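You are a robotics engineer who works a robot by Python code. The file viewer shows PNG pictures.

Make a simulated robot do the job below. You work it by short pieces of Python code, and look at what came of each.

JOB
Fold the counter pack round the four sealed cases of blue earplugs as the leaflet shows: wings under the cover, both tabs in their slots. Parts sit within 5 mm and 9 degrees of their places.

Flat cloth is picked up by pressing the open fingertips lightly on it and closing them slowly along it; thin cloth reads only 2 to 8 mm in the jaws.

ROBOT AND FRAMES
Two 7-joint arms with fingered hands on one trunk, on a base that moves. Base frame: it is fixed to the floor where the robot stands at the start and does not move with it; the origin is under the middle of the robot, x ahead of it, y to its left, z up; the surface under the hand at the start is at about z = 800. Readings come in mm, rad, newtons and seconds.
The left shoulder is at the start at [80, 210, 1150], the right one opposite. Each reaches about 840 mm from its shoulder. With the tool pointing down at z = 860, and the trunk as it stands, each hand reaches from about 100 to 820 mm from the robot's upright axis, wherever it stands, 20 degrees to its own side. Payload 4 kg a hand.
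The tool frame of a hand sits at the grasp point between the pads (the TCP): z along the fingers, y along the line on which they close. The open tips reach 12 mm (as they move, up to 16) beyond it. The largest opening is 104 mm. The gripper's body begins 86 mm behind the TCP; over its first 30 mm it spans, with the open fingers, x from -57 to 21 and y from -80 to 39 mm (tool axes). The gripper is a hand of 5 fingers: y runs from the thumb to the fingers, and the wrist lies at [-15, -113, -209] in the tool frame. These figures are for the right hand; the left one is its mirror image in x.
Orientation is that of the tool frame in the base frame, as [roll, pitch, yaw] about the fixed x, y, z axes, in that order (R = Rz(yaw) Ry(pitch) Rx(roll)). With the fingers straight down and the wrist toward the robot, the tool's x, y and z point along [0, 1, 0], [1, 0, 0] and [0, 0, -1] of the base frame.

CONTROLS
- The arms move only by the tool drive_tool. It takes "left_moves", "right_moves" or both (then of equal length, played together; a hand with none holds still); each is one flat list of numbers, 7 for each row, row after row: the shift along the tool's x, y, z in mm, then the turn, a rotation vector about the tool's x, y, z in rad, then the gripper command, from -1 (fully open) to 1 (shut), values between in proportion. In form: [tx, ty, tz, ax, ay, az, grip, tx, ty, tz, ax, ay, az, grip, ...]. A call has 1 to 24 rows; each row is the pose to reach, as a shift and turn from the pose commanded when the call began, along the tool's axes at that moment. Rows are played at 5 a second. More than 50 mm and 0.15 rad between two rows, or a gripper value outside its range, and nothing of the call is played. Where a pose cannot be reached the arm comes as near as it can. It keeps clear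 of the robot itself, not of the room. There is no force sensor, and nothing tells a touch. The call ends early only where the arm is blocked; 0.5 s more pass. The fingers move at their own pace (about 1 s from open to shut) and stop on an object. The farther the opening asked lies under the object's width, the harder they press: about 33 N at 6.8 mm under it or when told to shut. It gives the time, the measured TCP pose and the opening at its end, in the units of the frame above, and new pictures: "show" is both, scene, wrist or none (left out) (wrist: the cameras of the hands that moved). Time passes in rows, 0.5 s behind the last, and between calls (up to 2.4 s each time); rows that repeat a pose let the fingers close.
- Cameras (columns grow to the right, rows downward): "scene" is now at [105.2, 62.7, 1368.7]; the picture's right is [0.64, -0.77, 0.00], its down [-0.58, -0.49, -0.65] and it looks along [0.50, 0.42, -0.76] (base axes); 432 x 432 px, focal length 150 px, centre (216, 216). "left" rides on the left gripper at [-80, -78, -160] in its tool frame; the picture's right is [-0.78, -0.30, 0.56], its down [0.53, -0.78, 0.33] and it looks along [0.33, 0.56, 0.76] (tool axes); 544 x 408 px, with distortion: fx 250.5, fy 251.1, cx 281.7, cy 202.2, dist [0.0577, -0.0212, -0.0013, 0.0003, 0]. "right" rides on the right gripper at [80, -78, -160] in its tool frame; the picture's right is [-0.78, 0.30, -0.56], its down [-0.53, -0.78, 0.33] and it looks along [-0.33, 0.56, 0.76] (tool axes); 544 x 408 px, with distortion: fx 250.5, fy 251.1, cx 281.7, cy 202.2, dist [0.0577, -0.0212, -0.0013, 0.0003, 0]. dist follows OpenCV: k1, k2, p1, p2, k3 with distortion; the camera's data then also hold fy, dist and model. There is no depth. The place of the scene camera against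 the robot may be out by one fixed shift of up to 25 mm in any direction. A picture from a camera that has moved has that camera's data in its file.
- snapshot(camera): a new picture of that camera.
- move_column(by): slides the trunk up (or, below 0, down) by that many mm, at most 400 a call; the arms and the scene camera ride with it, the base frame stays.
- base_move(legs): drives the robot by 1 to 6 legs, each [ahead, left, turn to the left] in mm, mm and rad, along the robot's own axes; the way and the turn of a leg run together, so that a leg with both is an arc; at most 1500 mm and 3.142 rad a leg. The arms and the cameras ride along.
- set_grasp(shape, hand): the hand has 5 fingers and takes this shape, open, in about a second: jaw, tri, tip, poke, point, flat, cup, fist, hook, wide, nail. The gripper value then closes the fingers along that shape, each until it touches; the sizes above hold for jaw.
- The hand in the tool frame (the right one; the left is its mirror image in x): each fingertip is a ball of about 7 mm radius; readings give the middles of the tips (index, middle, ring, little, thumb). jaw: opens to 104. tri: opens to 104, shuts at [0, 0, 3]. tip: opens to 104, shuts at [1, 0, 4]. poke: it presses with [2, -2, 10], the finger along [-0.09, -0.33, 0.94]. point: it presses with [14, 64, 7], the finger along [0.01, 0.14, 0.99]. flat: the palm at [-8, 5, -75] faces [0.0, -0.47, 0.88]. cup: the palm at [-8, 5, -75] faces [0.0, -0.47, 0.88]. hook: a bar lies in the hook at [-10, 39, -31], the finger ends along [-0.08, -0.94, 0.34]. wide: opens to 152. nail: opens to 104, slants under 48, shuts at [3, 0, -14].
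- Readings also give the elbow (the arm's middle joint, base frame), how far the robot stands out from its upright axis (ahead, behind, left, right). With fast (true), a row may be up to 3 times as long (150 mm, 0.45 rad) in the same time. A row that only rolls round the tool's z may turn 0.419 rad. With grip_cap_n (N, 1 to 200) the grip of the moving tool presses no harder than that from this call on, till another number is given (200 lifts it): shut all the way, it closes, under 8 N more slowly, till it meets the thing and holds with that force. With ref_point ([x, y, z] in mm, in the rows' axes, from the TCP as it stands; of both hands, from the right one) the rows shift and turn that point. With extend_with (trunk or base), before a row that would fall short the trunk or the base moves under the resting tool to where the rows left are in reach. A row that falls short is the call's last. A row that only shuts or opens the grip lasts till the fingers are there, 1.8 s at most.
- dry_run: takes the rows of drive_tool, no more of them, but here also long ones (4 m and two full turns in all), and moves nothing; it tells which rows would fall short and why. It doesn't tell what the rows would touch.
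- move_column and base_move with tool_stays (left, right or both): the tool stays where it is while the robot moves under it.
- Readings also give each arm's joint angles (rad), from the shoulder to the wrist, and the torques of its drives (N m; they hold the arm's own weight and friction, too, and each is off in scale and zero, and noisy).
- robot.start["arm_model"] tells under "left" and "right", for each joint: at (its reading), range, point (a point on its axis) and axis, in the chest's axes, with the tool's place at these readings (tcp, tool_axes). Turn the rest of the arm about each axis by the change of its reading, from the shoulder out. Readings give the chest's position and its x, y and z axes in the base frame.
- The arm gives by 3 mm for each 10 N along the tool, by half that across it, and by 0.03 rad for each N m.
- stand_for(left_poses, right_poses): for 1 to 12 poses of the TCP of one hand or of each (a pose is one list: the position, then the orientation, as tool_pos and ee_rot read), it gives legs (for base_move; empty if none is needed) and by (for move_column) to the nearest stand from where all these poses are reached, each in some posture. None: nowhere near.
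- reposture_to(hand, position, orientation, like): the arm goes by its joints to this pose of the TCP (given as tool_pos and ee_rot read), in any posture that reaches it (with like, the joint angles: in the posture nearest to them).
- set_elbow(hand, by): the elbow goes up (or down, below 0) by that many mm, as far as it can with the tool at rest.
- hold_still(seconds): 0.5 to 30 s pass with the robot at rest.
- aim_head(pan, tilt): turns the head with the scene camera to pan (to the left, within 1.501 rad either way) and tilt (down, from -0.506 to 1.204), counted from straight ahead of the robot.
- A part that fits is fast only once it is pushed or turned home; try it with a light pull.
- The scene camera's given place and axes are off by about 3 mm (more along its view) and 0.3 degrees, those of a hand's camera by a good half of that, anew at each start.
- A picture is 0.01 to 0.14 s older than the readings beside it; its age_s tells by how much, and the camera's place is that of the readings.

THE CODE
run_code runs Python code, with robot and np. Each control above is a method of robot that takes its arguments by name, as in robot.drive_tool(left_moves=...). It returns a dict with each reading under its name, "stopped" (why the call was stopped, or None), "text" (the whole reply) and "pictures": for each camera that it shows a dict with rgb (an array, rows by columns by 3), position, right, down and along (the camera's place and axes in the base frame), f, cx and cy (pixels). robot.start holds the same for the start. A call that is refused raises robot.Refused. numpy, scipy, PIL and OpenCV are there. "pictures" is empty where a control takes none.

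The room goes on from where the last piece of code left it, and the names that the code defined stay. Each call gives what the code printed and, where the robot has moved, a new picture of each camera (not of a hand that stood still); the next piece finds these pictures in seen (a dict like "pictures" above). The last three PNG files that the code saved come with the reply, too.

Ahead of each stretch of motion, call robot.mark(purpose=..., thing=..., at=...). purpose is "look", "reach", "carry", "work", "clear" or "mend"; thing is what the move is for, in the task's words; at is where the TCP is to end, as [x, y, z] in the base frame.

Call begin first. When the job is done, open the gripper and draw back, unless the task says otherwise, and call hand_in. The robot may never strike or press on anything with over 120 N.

Request:
begin()

```text
The code runs in /workdir/runs/start0.
clock: 0.0
left_tool_pos: [412.4, 446.6, 1078.9]
left_ee_rot: [-3.139, 0.001, 1.572]
left_finger_gap: 103.7
left_shape: jaw
left_fingertips: [[-6.4, 57.9, 3.3], [10.5, 58.7, 4.7], [28.1, 60.0, 0.1], [43.0, 56.4, -20.0], [-0.7, -59.5, 1.6]]
left_joint angles: [1.216, 1.18, -0.44, 1.728, 1.068, -2.014, -0.042]
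left_joint torques: [-0.82, 19.08, 2.94, 1.73, 0.1, 0.96, 0.13]
left_elbow: [165.4, 464.1, 1020.3]
right_tool_pos: [459.7, 72.4, 1019.9]
right_ee_rot: [-3.139, 0.002, 1.572]
right_finger_gap: 103.7
right_shape: jaw
right_fingertips: [[5.4, 58.5, 2.9], [-10.6, 59.3, 3.9], [-28.1, 59.0, -0.7], [-42.5, 56.8, -19.0], [-0.3, -59.0, 2.4]]
right_joint angles: [-0.873, 0.967, 0.115, 1.632, -0.597, -2.012, 0.361]
right_joint torques: [0.23, 13.07, -0.77, 1.84, -0.4, 0.79, -0.02]
right_elbow: [228.7, -28.1, 963.4]
trunk travel left (down, up): [-525.0, 315.0]
robot x, y, heading: [-0.7, -2.7, 0.0]
stands out: [536.0, 270.0, 536.0, 299.0]
chest position: [3.2, 2.3, 1150.1]
chest axes: [[1.0, 0.0, -0.0022], [0.0, 1.0, -0.0019], [0.0022, 0.0019, 1.0]]
head pan, tilt: [0.693, 0.86]
at 0 s; pictures: scene, right, left
```

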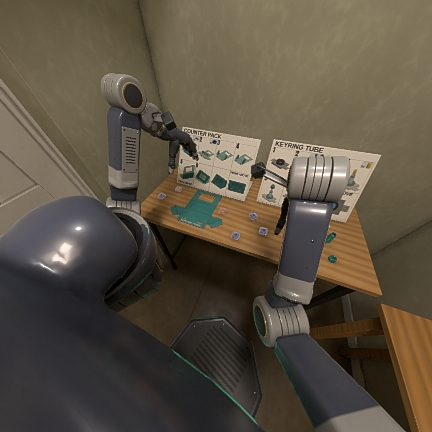

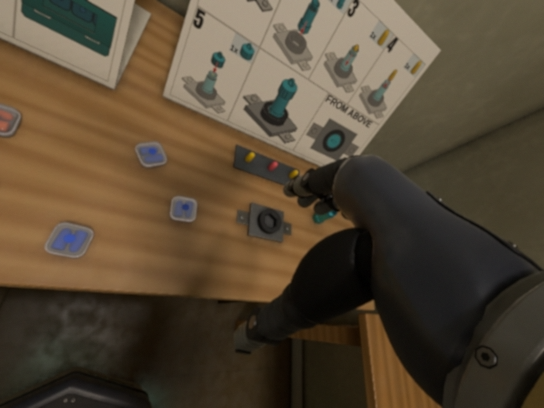

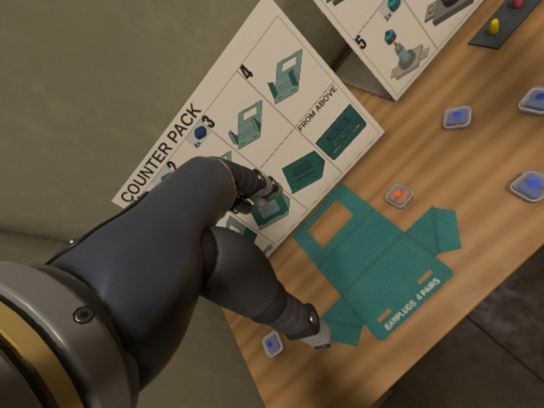

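```python
import numpy as np, cv2, json
from PIL import Image
st=robot.start
print(st.keys())
for k,p in st['pictures'].items():
    print(k,{a:(b if a!='rgb' else b.shape) for a,b in p.items()})
print(st['arm_model'])
def up(img,name,s=3,box=None):
    if box: img=img[box[1]:box[3],box[0]:box[2]]
    Image.fromarray(cv2.resize(img,None,fx=s,fy=s,interpolation=cv2.INTER_CUBIC)).save(name)
up(st['pictures']['scene']['rgb'],'s.png',5,(130,110,390,300))
up(st['pictures']['left']['rgb'],'l.png',3)
up(st['pictures']['right']['rgb'],'r.png',3)
```

```text
dict_keys(['stopped', 'text', 'clock', 'left_tool_pos', 'left_ee_rot', 'left_finger_gap', 'left_shape', 'left_fingertips', 'left_joint angles', 'left_joint torques', 'left_elbow', 'right_tool_pos', 'right_ee_rot', 'right_finger_gap', 'right_shape', 'right_fingertips', 'right_joint angles', 'right_joint torques', 'right_elbow', 'trunk travel left (down, up)', 'robot x, y, heading', 'stands out', 'chest position', 'chest axes', 'head pan, tilt', 'pictures', 'arm_model'])
scene {'position': array([ 105.2,   62.7, 1368.7]), 'right': array([ 6.390e-01, -7.692e-01,  1.000e-04]), 'down': array([-0.5843, -0.4855, -0.6503]), 'along': array([ 0.5003,  0.4155, -0.7597]), 'f': 150.3, 'cx': 216.0, 'cy': 216.0, 'age_s': 0.115, 'rgb': (432, 432, 3)}
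right {'position': array([ 382.6,  152.5, 1178.8]), 'right': array([ 0.2968, -0.7758,  0.5568]), 'down': array([-0.7776, -0.5348, -0.3307]), 'along': array([ 0.5543, -0.3348, -0.762 ]), 'f': 250.5, 'cx': 281.7, 'cy': 202.2, 'fy': 251.1, 'dist': array([ 0.0577, -0.0212, -0.0013,  0.0003,  0.    ]), 'model': 'radial', 'age_s': 0.124, 'rgb': (408, 544, 3)}
left {'position': array([ 333.4,  366.3, 1240.5]), 'right': array([-0.2984, -0.7769, -0.5543]), 'down': array([-0.7779,  0.5346, -0.3304]), 'along': array([ 0.553 ,  0.3325, -0.764 ]), 'f': 250.5, 'cx': 281.7, 'cy': 202.2, 'fy': 251.1, 'dist': array([ 0.0577, -0.0212, -0.0013,  0.0003,  0.    ]), 'model': 'radial', 'age_s': 0.13, 'rgb': (408, 544, 3)}
{'left': {'at': [1.21719, 1.18037, -0.44052, 1.7277, 1.06814, -2.01376, -0.04189], 'range': [[-1.8675, 1.8675], [-1.15192, 2.16421], [-2.56563, 2.56563], [0.03491, 2.56563], [-2.86234, 2.86234], [-2.00713, 2.00713], [-3.00197, 3.00197]], 'point': [[77.4, 207.6, 70.7], [77.5, 207.8, 0.7], [106.4, 285.9, -33.4], [163.5, 464.8, -129.5], [199.7, 450.5, -39.6], [293.7, 457.9, 141.3], [336.0, 458.0, 85.5]], 'axis': [[-0.0022, -0.0019, 1.0], [0.9382, -0.3462, 0.0014], [-0.321, -0.8683, 0.3782], [0.7933, -0.4646, -0.3935], [-0.4608, -0.0358, -0.8868], [0.0334, -0.9992, 0.023], [-0.6038, -0.0019, 0.7971]], 'slides': [False, False, False, False, False, False, False], 'tcp': [407.7, 443.3, -67.6], 'tool_axes': [[-0.0001, 1.0, 0.0022], [1.0, 0.0001, 0.0025], [0.0025, 0.0022, -1.0]]}, 'right': {'at': [-0.87197, 0.96691, 0.11449, 1.63153, -0.5962, -2.01184, 0.36181], 'range': [[-1.8675, 1.8675], [-1.15192, 2.16421], [-2.56563, 2.56563], [0.03491, 2.56563], [-2.86234, 2.86234], [-2.00713, 2.00713], [-3.00197, 3.00197]], 'point': [[77.4, -212.4, 69.9], [77.5, -212.2, -0.1], [125.3, -155.4,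 -51.0], [227.8, -30.0, -186.2], [256.5, -12.5, -94.1], [341.3, 52.3, 79.8], [383.6, 52.5, 24.0]], 'axis': [[0.0022, 0.0019, -1.0], [0.7656, -0.6433, 0.0004], [0.5308, 0.6312, -0.5656], [0.719, -0.6886, -0.0938], [0.4156, 0.3179, 0.8522], [0.2822, -0.9358, 0.2114], [0.6044, 0.0023, -0.7967]], 'slides': [False, False, False, False, False, False, False], 'tcp': [455.5, 67.9, -129.1], 'tool_axes': [[-0.0002, 1.0, 0.0027], [1.0, 0.0002, 0.0033], [0.0033, 0.0027, -1.0]]}}
at 0 s; pictures: s.png, l.png, r.png
```

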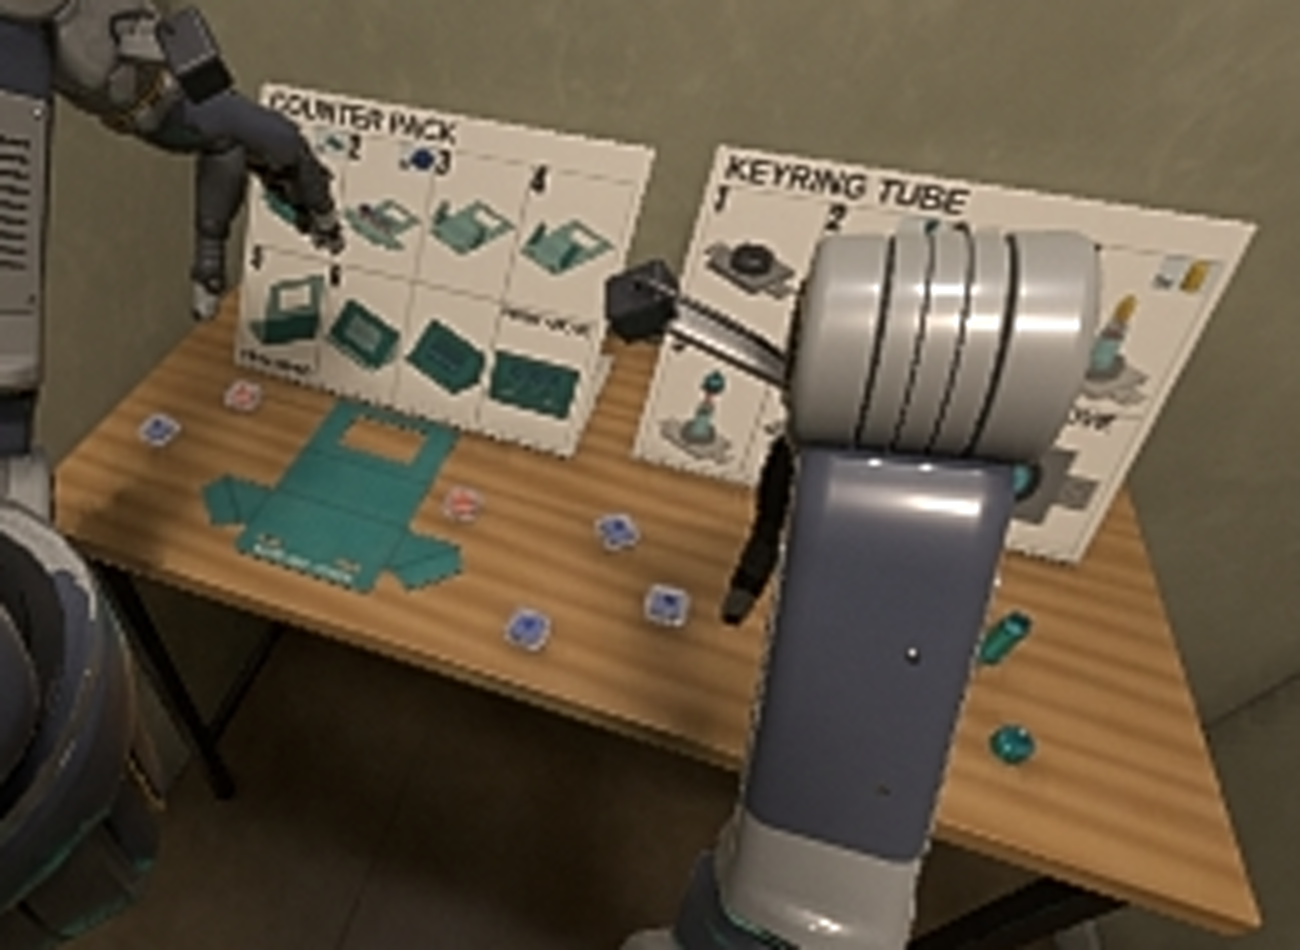

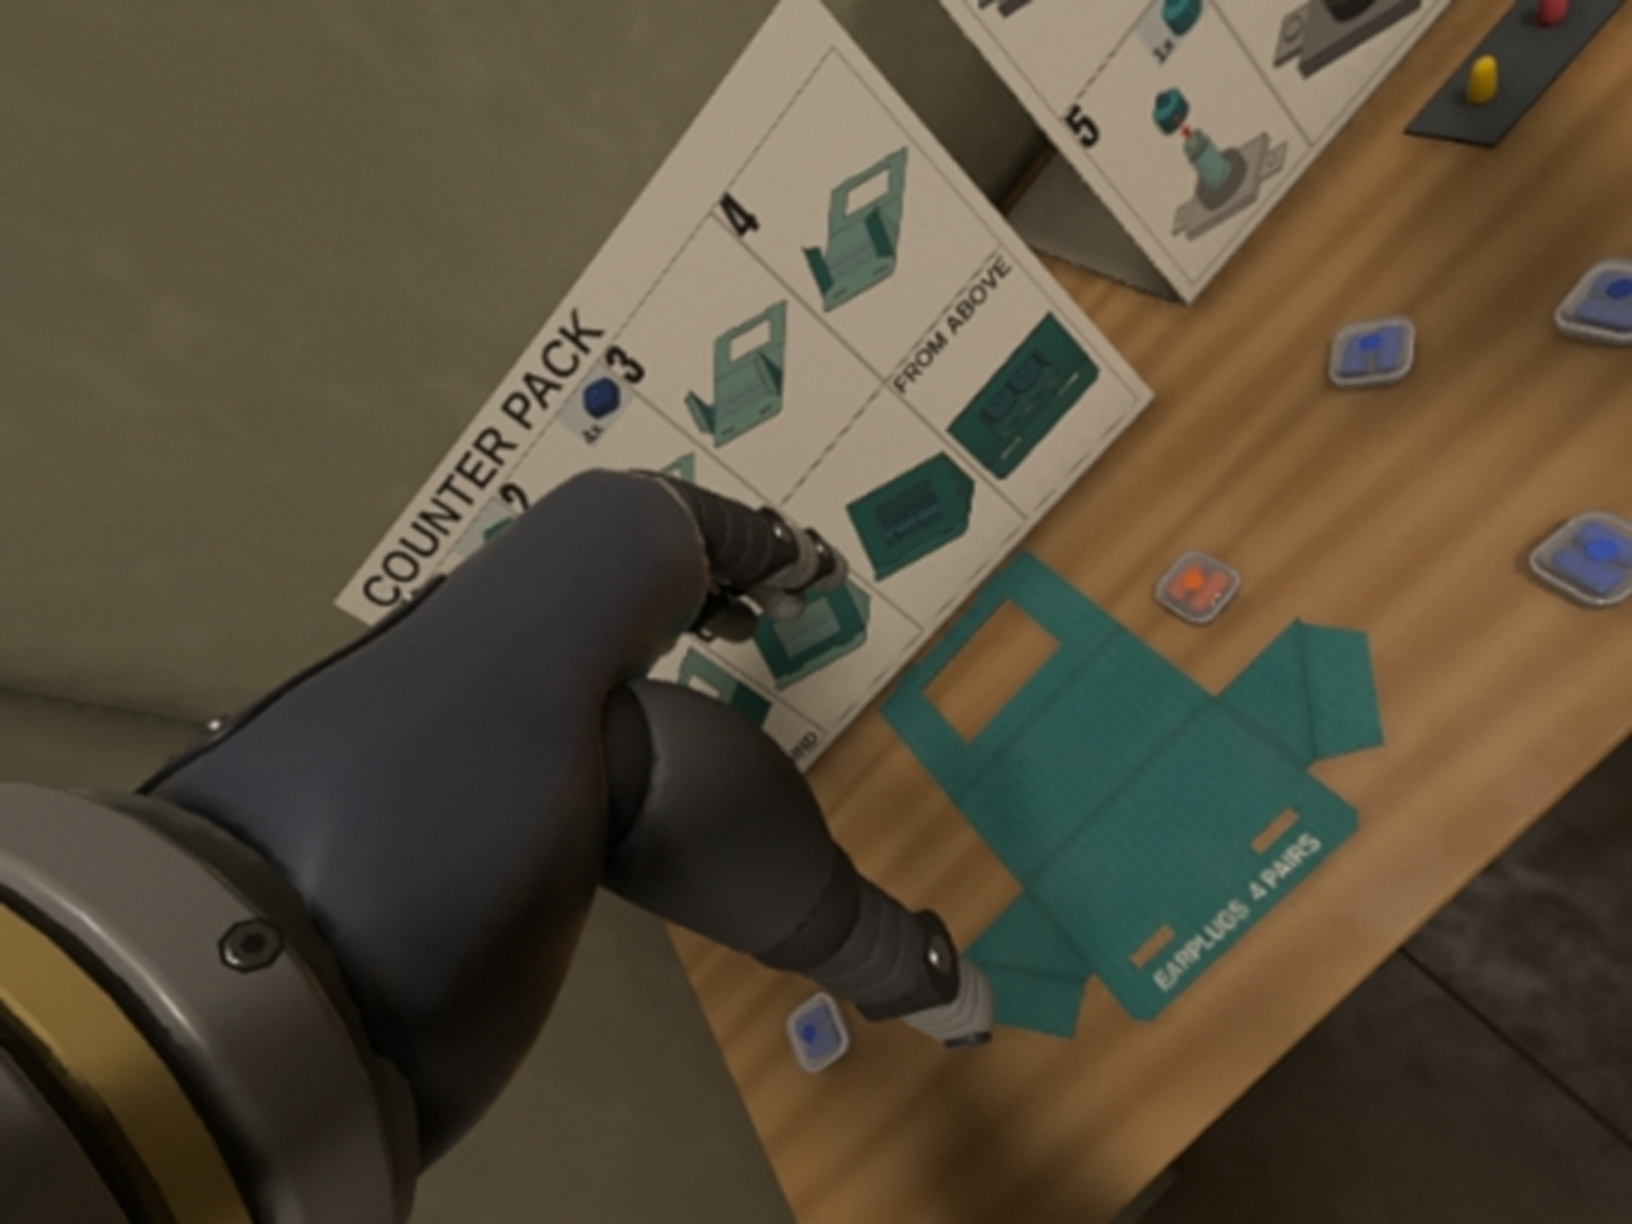

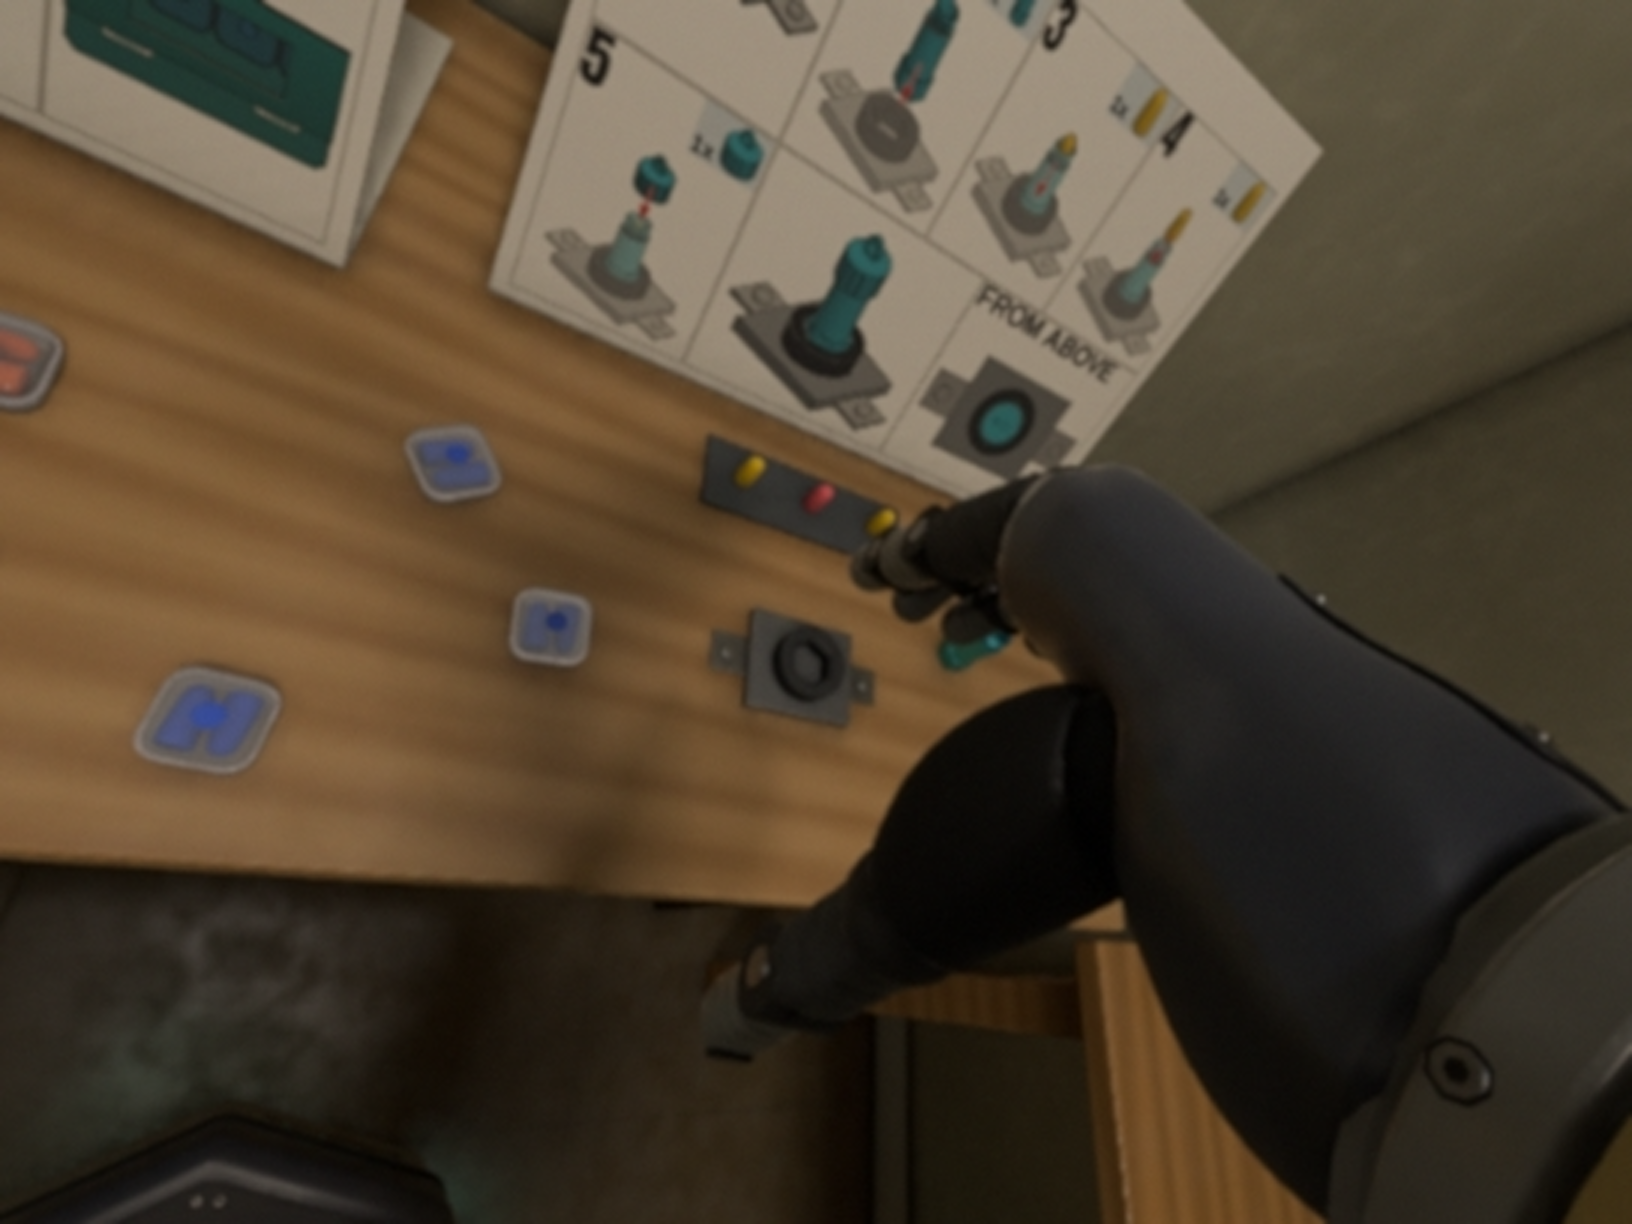

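```python
from scipy.spatial.transform import Rotation as Rot
def proj(p,P):
    P=np.asarray(P,float); d=P-p['position']
    x=d@p['right']; y=d@p['down']; z=d@p['along']
    z=np.where(z<1e-3,1e-3,z)
    x=x/z;y=y/z
    if 'dist' in p:
        k1,k2,p1,p2,k3=p['dist']; r2=np.minimum(x*x+y*y,2.5)
        f=1+k1*r2+k2*r2*r2+k3*r2**3
        x,y=x*f+2*p1*x*y+p2*(r2+2*x*x), y*f+p1*(r2+2*y*y)+2*p2*x*y
    return np.stack([p['f']*x+p['cx'],p.get('fy',p['f'])*y+p['cy']],-1)
def ray(p,uv):
    K=np.array([[p['f'],0,p['cx']],[0,p.get('fy',p['f']),p['cy']],[0,0,1]])
    n=cv2.undistortPoints(np.array(uv,float).reshape(1,1,2),K,np.array(p.get('dist',np.zeros(5)),float))[0,0]
    d=n[0]*p['right']+n[1]*p['down']+p['along']
    return d/np.linalg.norm(d)
def onz(p,uv,z):
    d=ray(p,uv); return p['position']+d*(z-p['position'][2])/d[2]
def tri(*obs):
    A=np.zeros((3,3));b=np.zeros(3)
    for p,uv in obs:
        d=ray(p,uv);M=np.eye(3)-np.outer(d,d);A+=M;b+=M@p['position']
    X=np.linalg.solve(A,b)
    return X,[np.round(proj(p,X)-np.array(uv),2) for p,uv in obs]
def plane_img(p,O,U,V,w,h,s=3):
    u,v=np.meshgrid(np.arange(int(w*s))/s,np.arange(int(h*s))/s)
    P=np.asarray(O,float)+u[...,None]*np.asarray(U,float)+v[...,None]*np.asarray(V,float)
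    m=proj(p,P).astype(np.float32)
    return cv2.remap(p['rgb'],m[...,0],m[...,1],cv2.INTER_CUBIC)
def top(p,z,x0,x1,y0,y1,s=3,name=None,grid=50):
    im=plane_img(p,[x1,y1,z],[0,-1,0],[-1,0,0],y1-y0,x1-x0,s).copy()
    if grid:
        ov=im.copy()
        for x in range(int(np.ceil(x0/grid))*grid,int(x1)+1,grid):
            r=int(round((x1-x)*s)); cv2.line(ov,(0,r),(im.shape[1],r),(255,255,255),1); cv2.putText(im,str(x),(2,r-2),0,0.5,(255,255,0),1)
        for y in range(int(np.ceil(y0/grid))*grid,int(y1)+1,grid):
            c=int(round((y1-y)*s)); cv2.line(ov,(c,0),(c,im.shape[0]),(255,255,255),1); cv2.putText(im,str(y),(c+2,14),0,0.5,(255,255,0),1)
        im=cv2.addWeighted(im,0.75,ov,0.25,0)
    if name: Image.fromarray(im).save(name)
    return im
S0=st['pictures']
a=top(S0['scene'],800,300,750,-100,750,1.8,'s.png')
a=top(S0['left'],800,300,750,-100,750,1.8,'l.png')
a=top(S0['right'],800,300,750,-100,750,1.8,'r.png')
print(tri((S0['left'],(1371/3-.33,352/3-.33)),(S0['right'],(454/3-.33,462/3-.33))))
print(tri((S0['left'],(1187/3-.33,303/3-.33)),(S0['right'],(490/3-.33,290/3-.33))))
print(tri((S0['left'],(1153/3-.33,397/3-.33)),(S0['right'],(342/3-.33,267/3-.33))))
print(tri((S0['left'],(1406/3-.33,131/3-.33)),(S0['right'],(709/3-.33,435/3-.33))))
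```

```text
(array([583.87967083, 213.27081931, 816.07741515]), [array([-0.37, -0.43]), array([-0.33,  0.52])])
(array([691.31281917, 255.73028898, 808.45843908]), [array([-0.02, -0.05]), array([-0.04,  0.06])])
(array([645.19029309, 304.89518064, 810.38368014]), [array([-0.29, -0.44]), array([-0.39,  0.58])])
(array([698.78906442, 118.77331989, 809.78854135]), [array([-0.28, -0.47]), array([-0.3 ,  0.41])])
at 0 s; pictures: s.png, l.png, r.png
```

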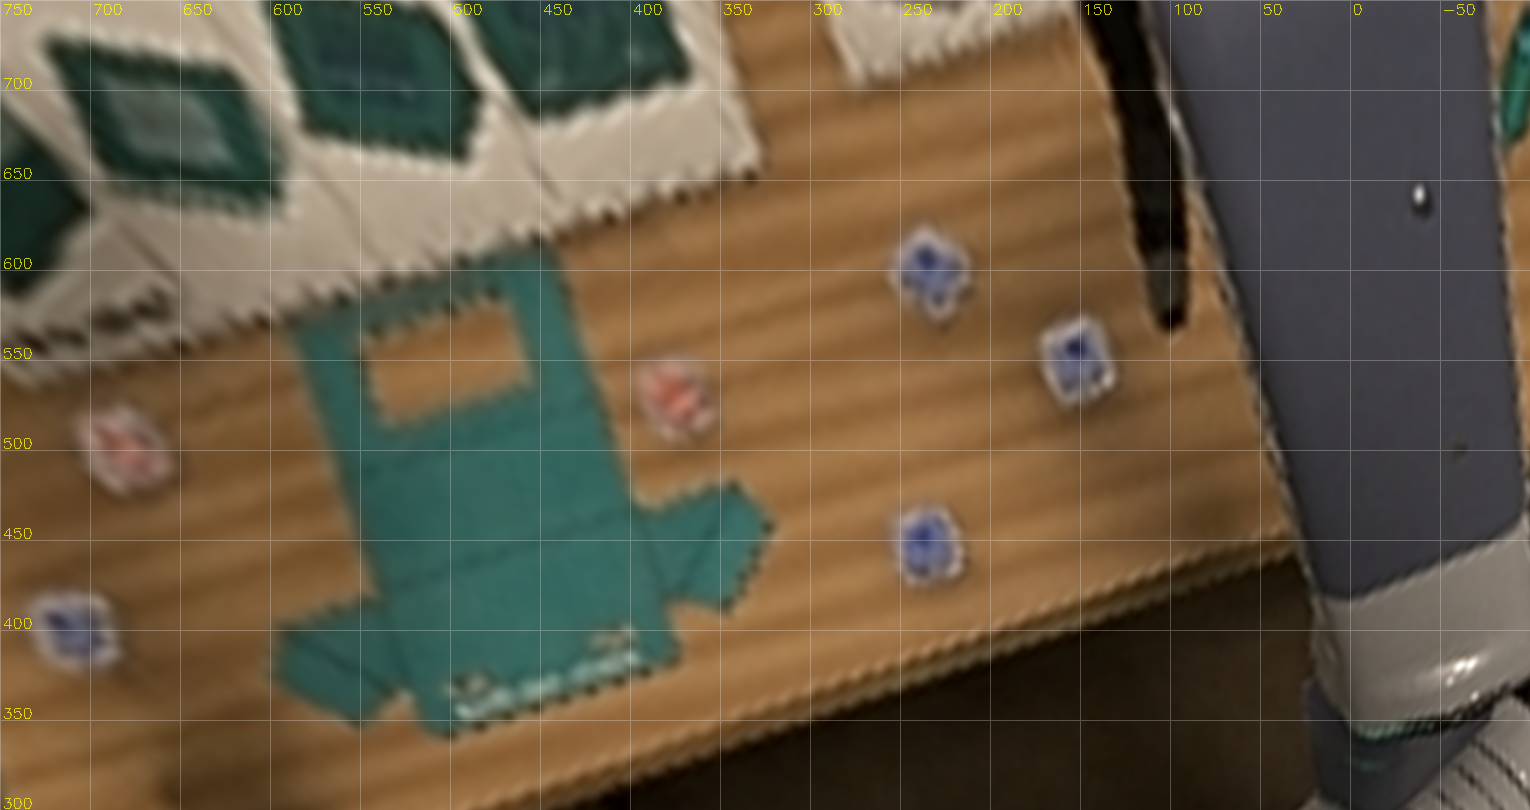

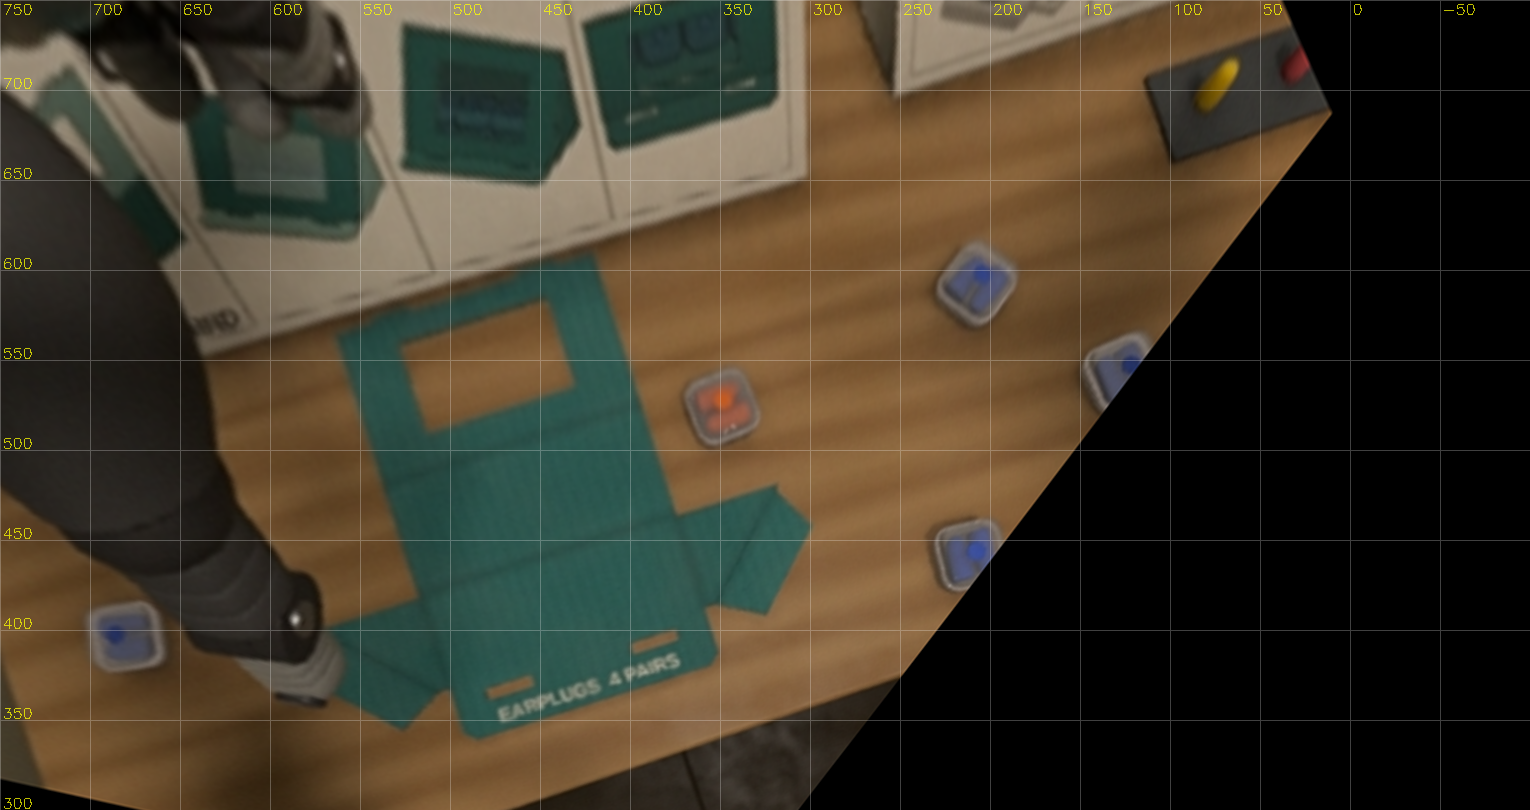

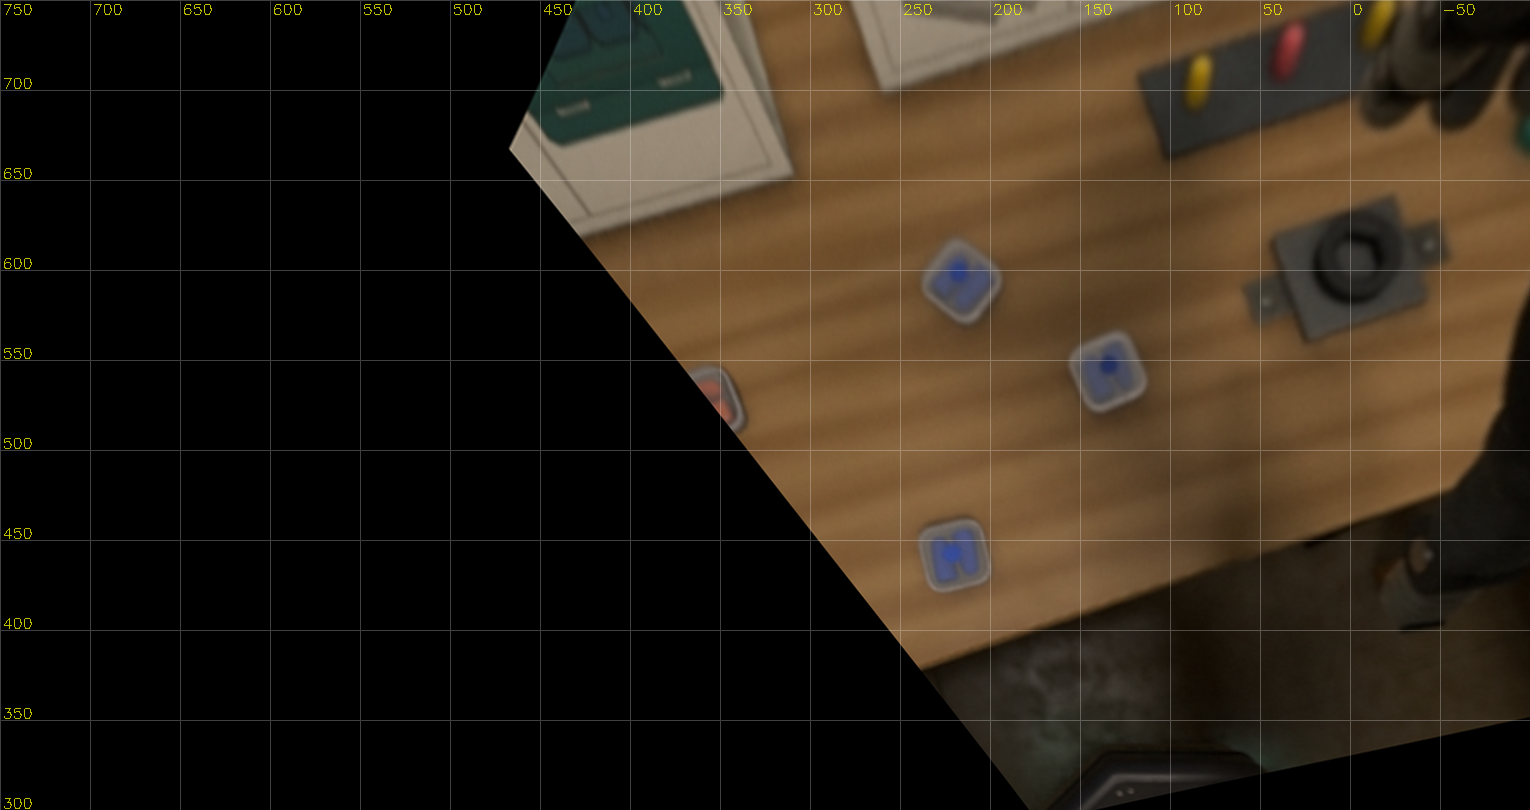

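```python
L0=S0['left'];C0=S0['scene']
def sc(u,v): return (130+(u+.5)/5-.5,110+(v+.5)/5-.5)
def l3(u,v): return ((u+.5)/3-.5,(v+.5)/3-.5)
Cc=dict(C0); Cc['position']=C0['position']+np.array([-2,-23,0])
print(tri((L0,l3(334,604)),(Cc,sc(262,84))))
print(tri((L0,l3(1153,397)),(Cc,sc(572,457))))
print(tri((L0,l3(808,-12)),(Cc,sc(654,150))))
TL=tri((L0,l3(334,604)),(Cc,sc(262,84)))[0]
TR=tri((L0,l3(808,-12)),(Cc,sc(654,150)))[0]
BR=tri((L0,l3(1153,397)),(Cc,sc(572,457)))[0]
U=(TR-TL)/np.linalg.norm(TR-TL); V=BR-TR; V-=U*(V@U); h=np.linalg.norm(V); V/=h
print(U,V,np.linalg.norm(TR-TL),h)
Image.fromarray(plane_img(L0,TL-10*U-10*V,U,V,500,h+20,3)).save('l.png')
Image.fromarray(plane_img(Cc,TL-10*U-10*V,U,V,500,h+20,3)).save('s.png')
```

```text
(array([ 636.58960323,  706.32964757, 1084.86665777]), [array([-1.08, -0.65]), array([-0.03,  0.4 ])])
(array([654.71349307, 302.41258062, 799.71511421]), [array([-0.31, -1.33]), array([-0.36,  0.33])])
(array([ 794.55308866,  345.20298187, 1062.32519612]), [array([-2.35, -3.36]), array([-0.36,  1.2 ])])
[ 0.40010243 -0.91469024 -0.0570948 ] [-0.46281826 -0.14788848 -0.87402989] 394.80760999186145 300.5775877700777
at 0 s; pictures: l.png, s.png
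```

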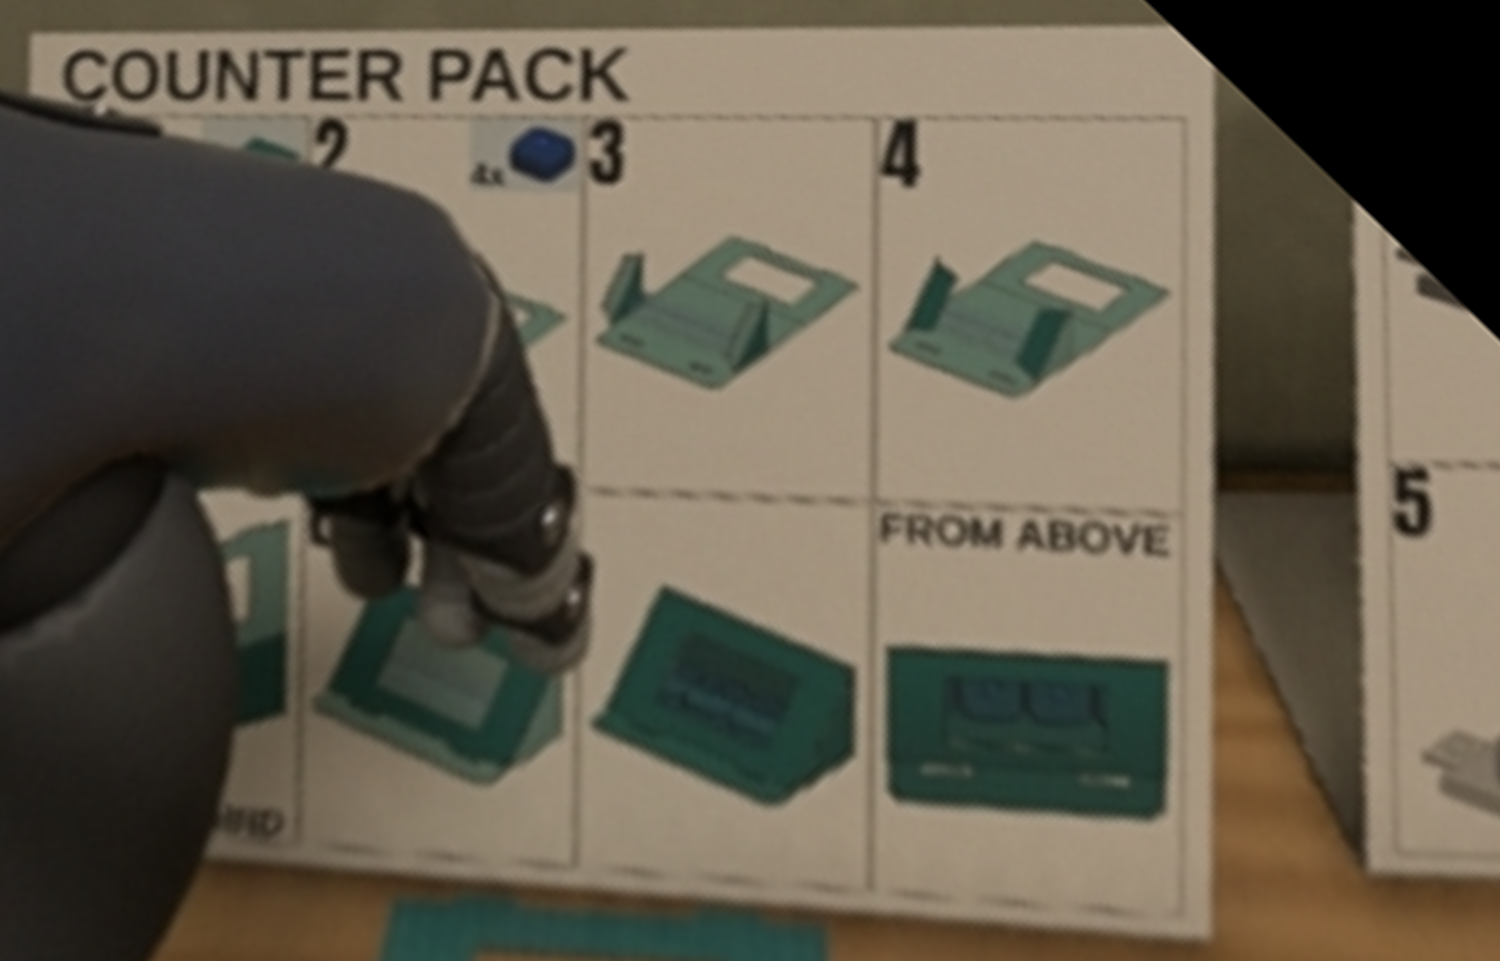

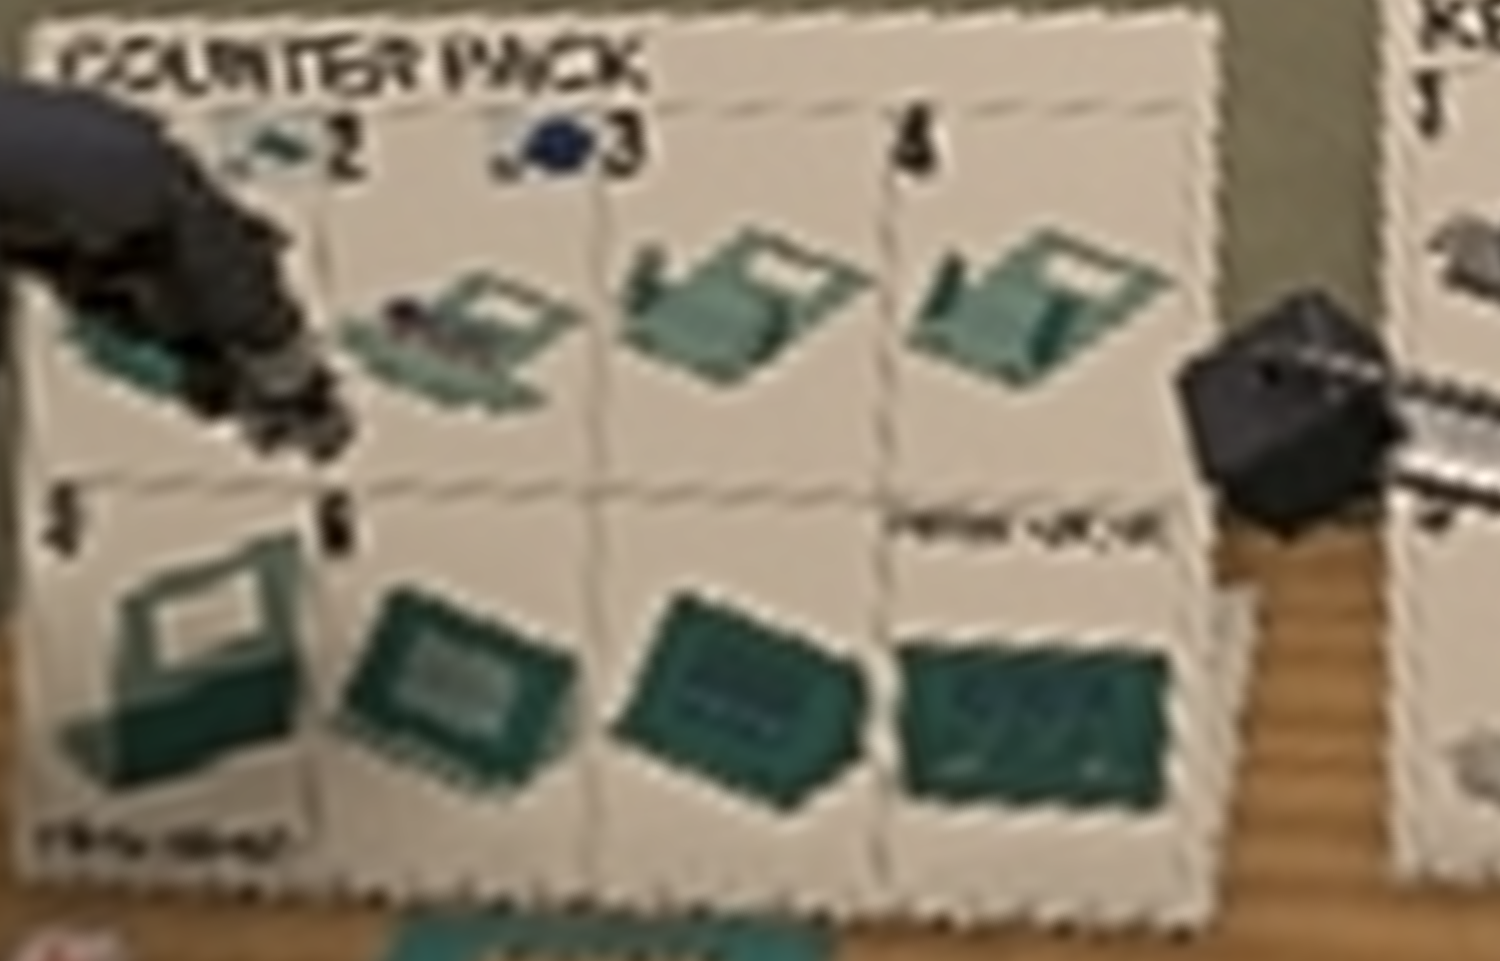

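```python
up(C0['rgb'],'s.png',3)
a=top(Cc,0,-600,1000,-600,1400,0.7,'r.png',grid=200)
th=np.arctan2(0.30,0.954)
def tops(p,z,O,th,a0,a1,b0,b1,s=3,name=None,grid=50):
    # a ahead, b left in a frame at O with heading th
    A=np.array([np.cos(th),np.sin(th),0]);B=np.array([-np.sin(th),np.cos(th),0])
    im=plane_img(p,np.array([O[0],O[1],z])+a1*A+b1*B,-B,-A,b1-b0,a1-a0,s).copy()
    if grid:
        ov=im.copy()
        for x in range(int(np.ceil(a0/grid))*grid,int(a1)+1,grid):
            r=int(round((a1-x)*s)); cv2.line(ov,(0,r),(im.shape[1],r),(255,255,255),1); cv2.putText(im,str(x),(2,r-2),0,0.5,(255,255,0),1)
        for y in range(int(np.ceil(b0/grid))*grid,int(b1)+1,grid):
            c=int(round((b1-y)*s)); cv2.line(ov,(c,0),(c,im.shape[0]),(255,255,255),1); cv2.putText(im,str(y),(c+2,14),0,0.5,(255,255,0),1)
        im=cv2.addWeighted(im,0.8,ov,0.2,0)
    if name: Image.fromarray(im).save(name)
    return im
a=tops(L0,803,[0,0],th,400,740,100,580,3.4,'l.png',20)
print(robot.snapshot.__doc__)
```

```text
None
at 0 s; pictures: s.png, r.png, l.png
```

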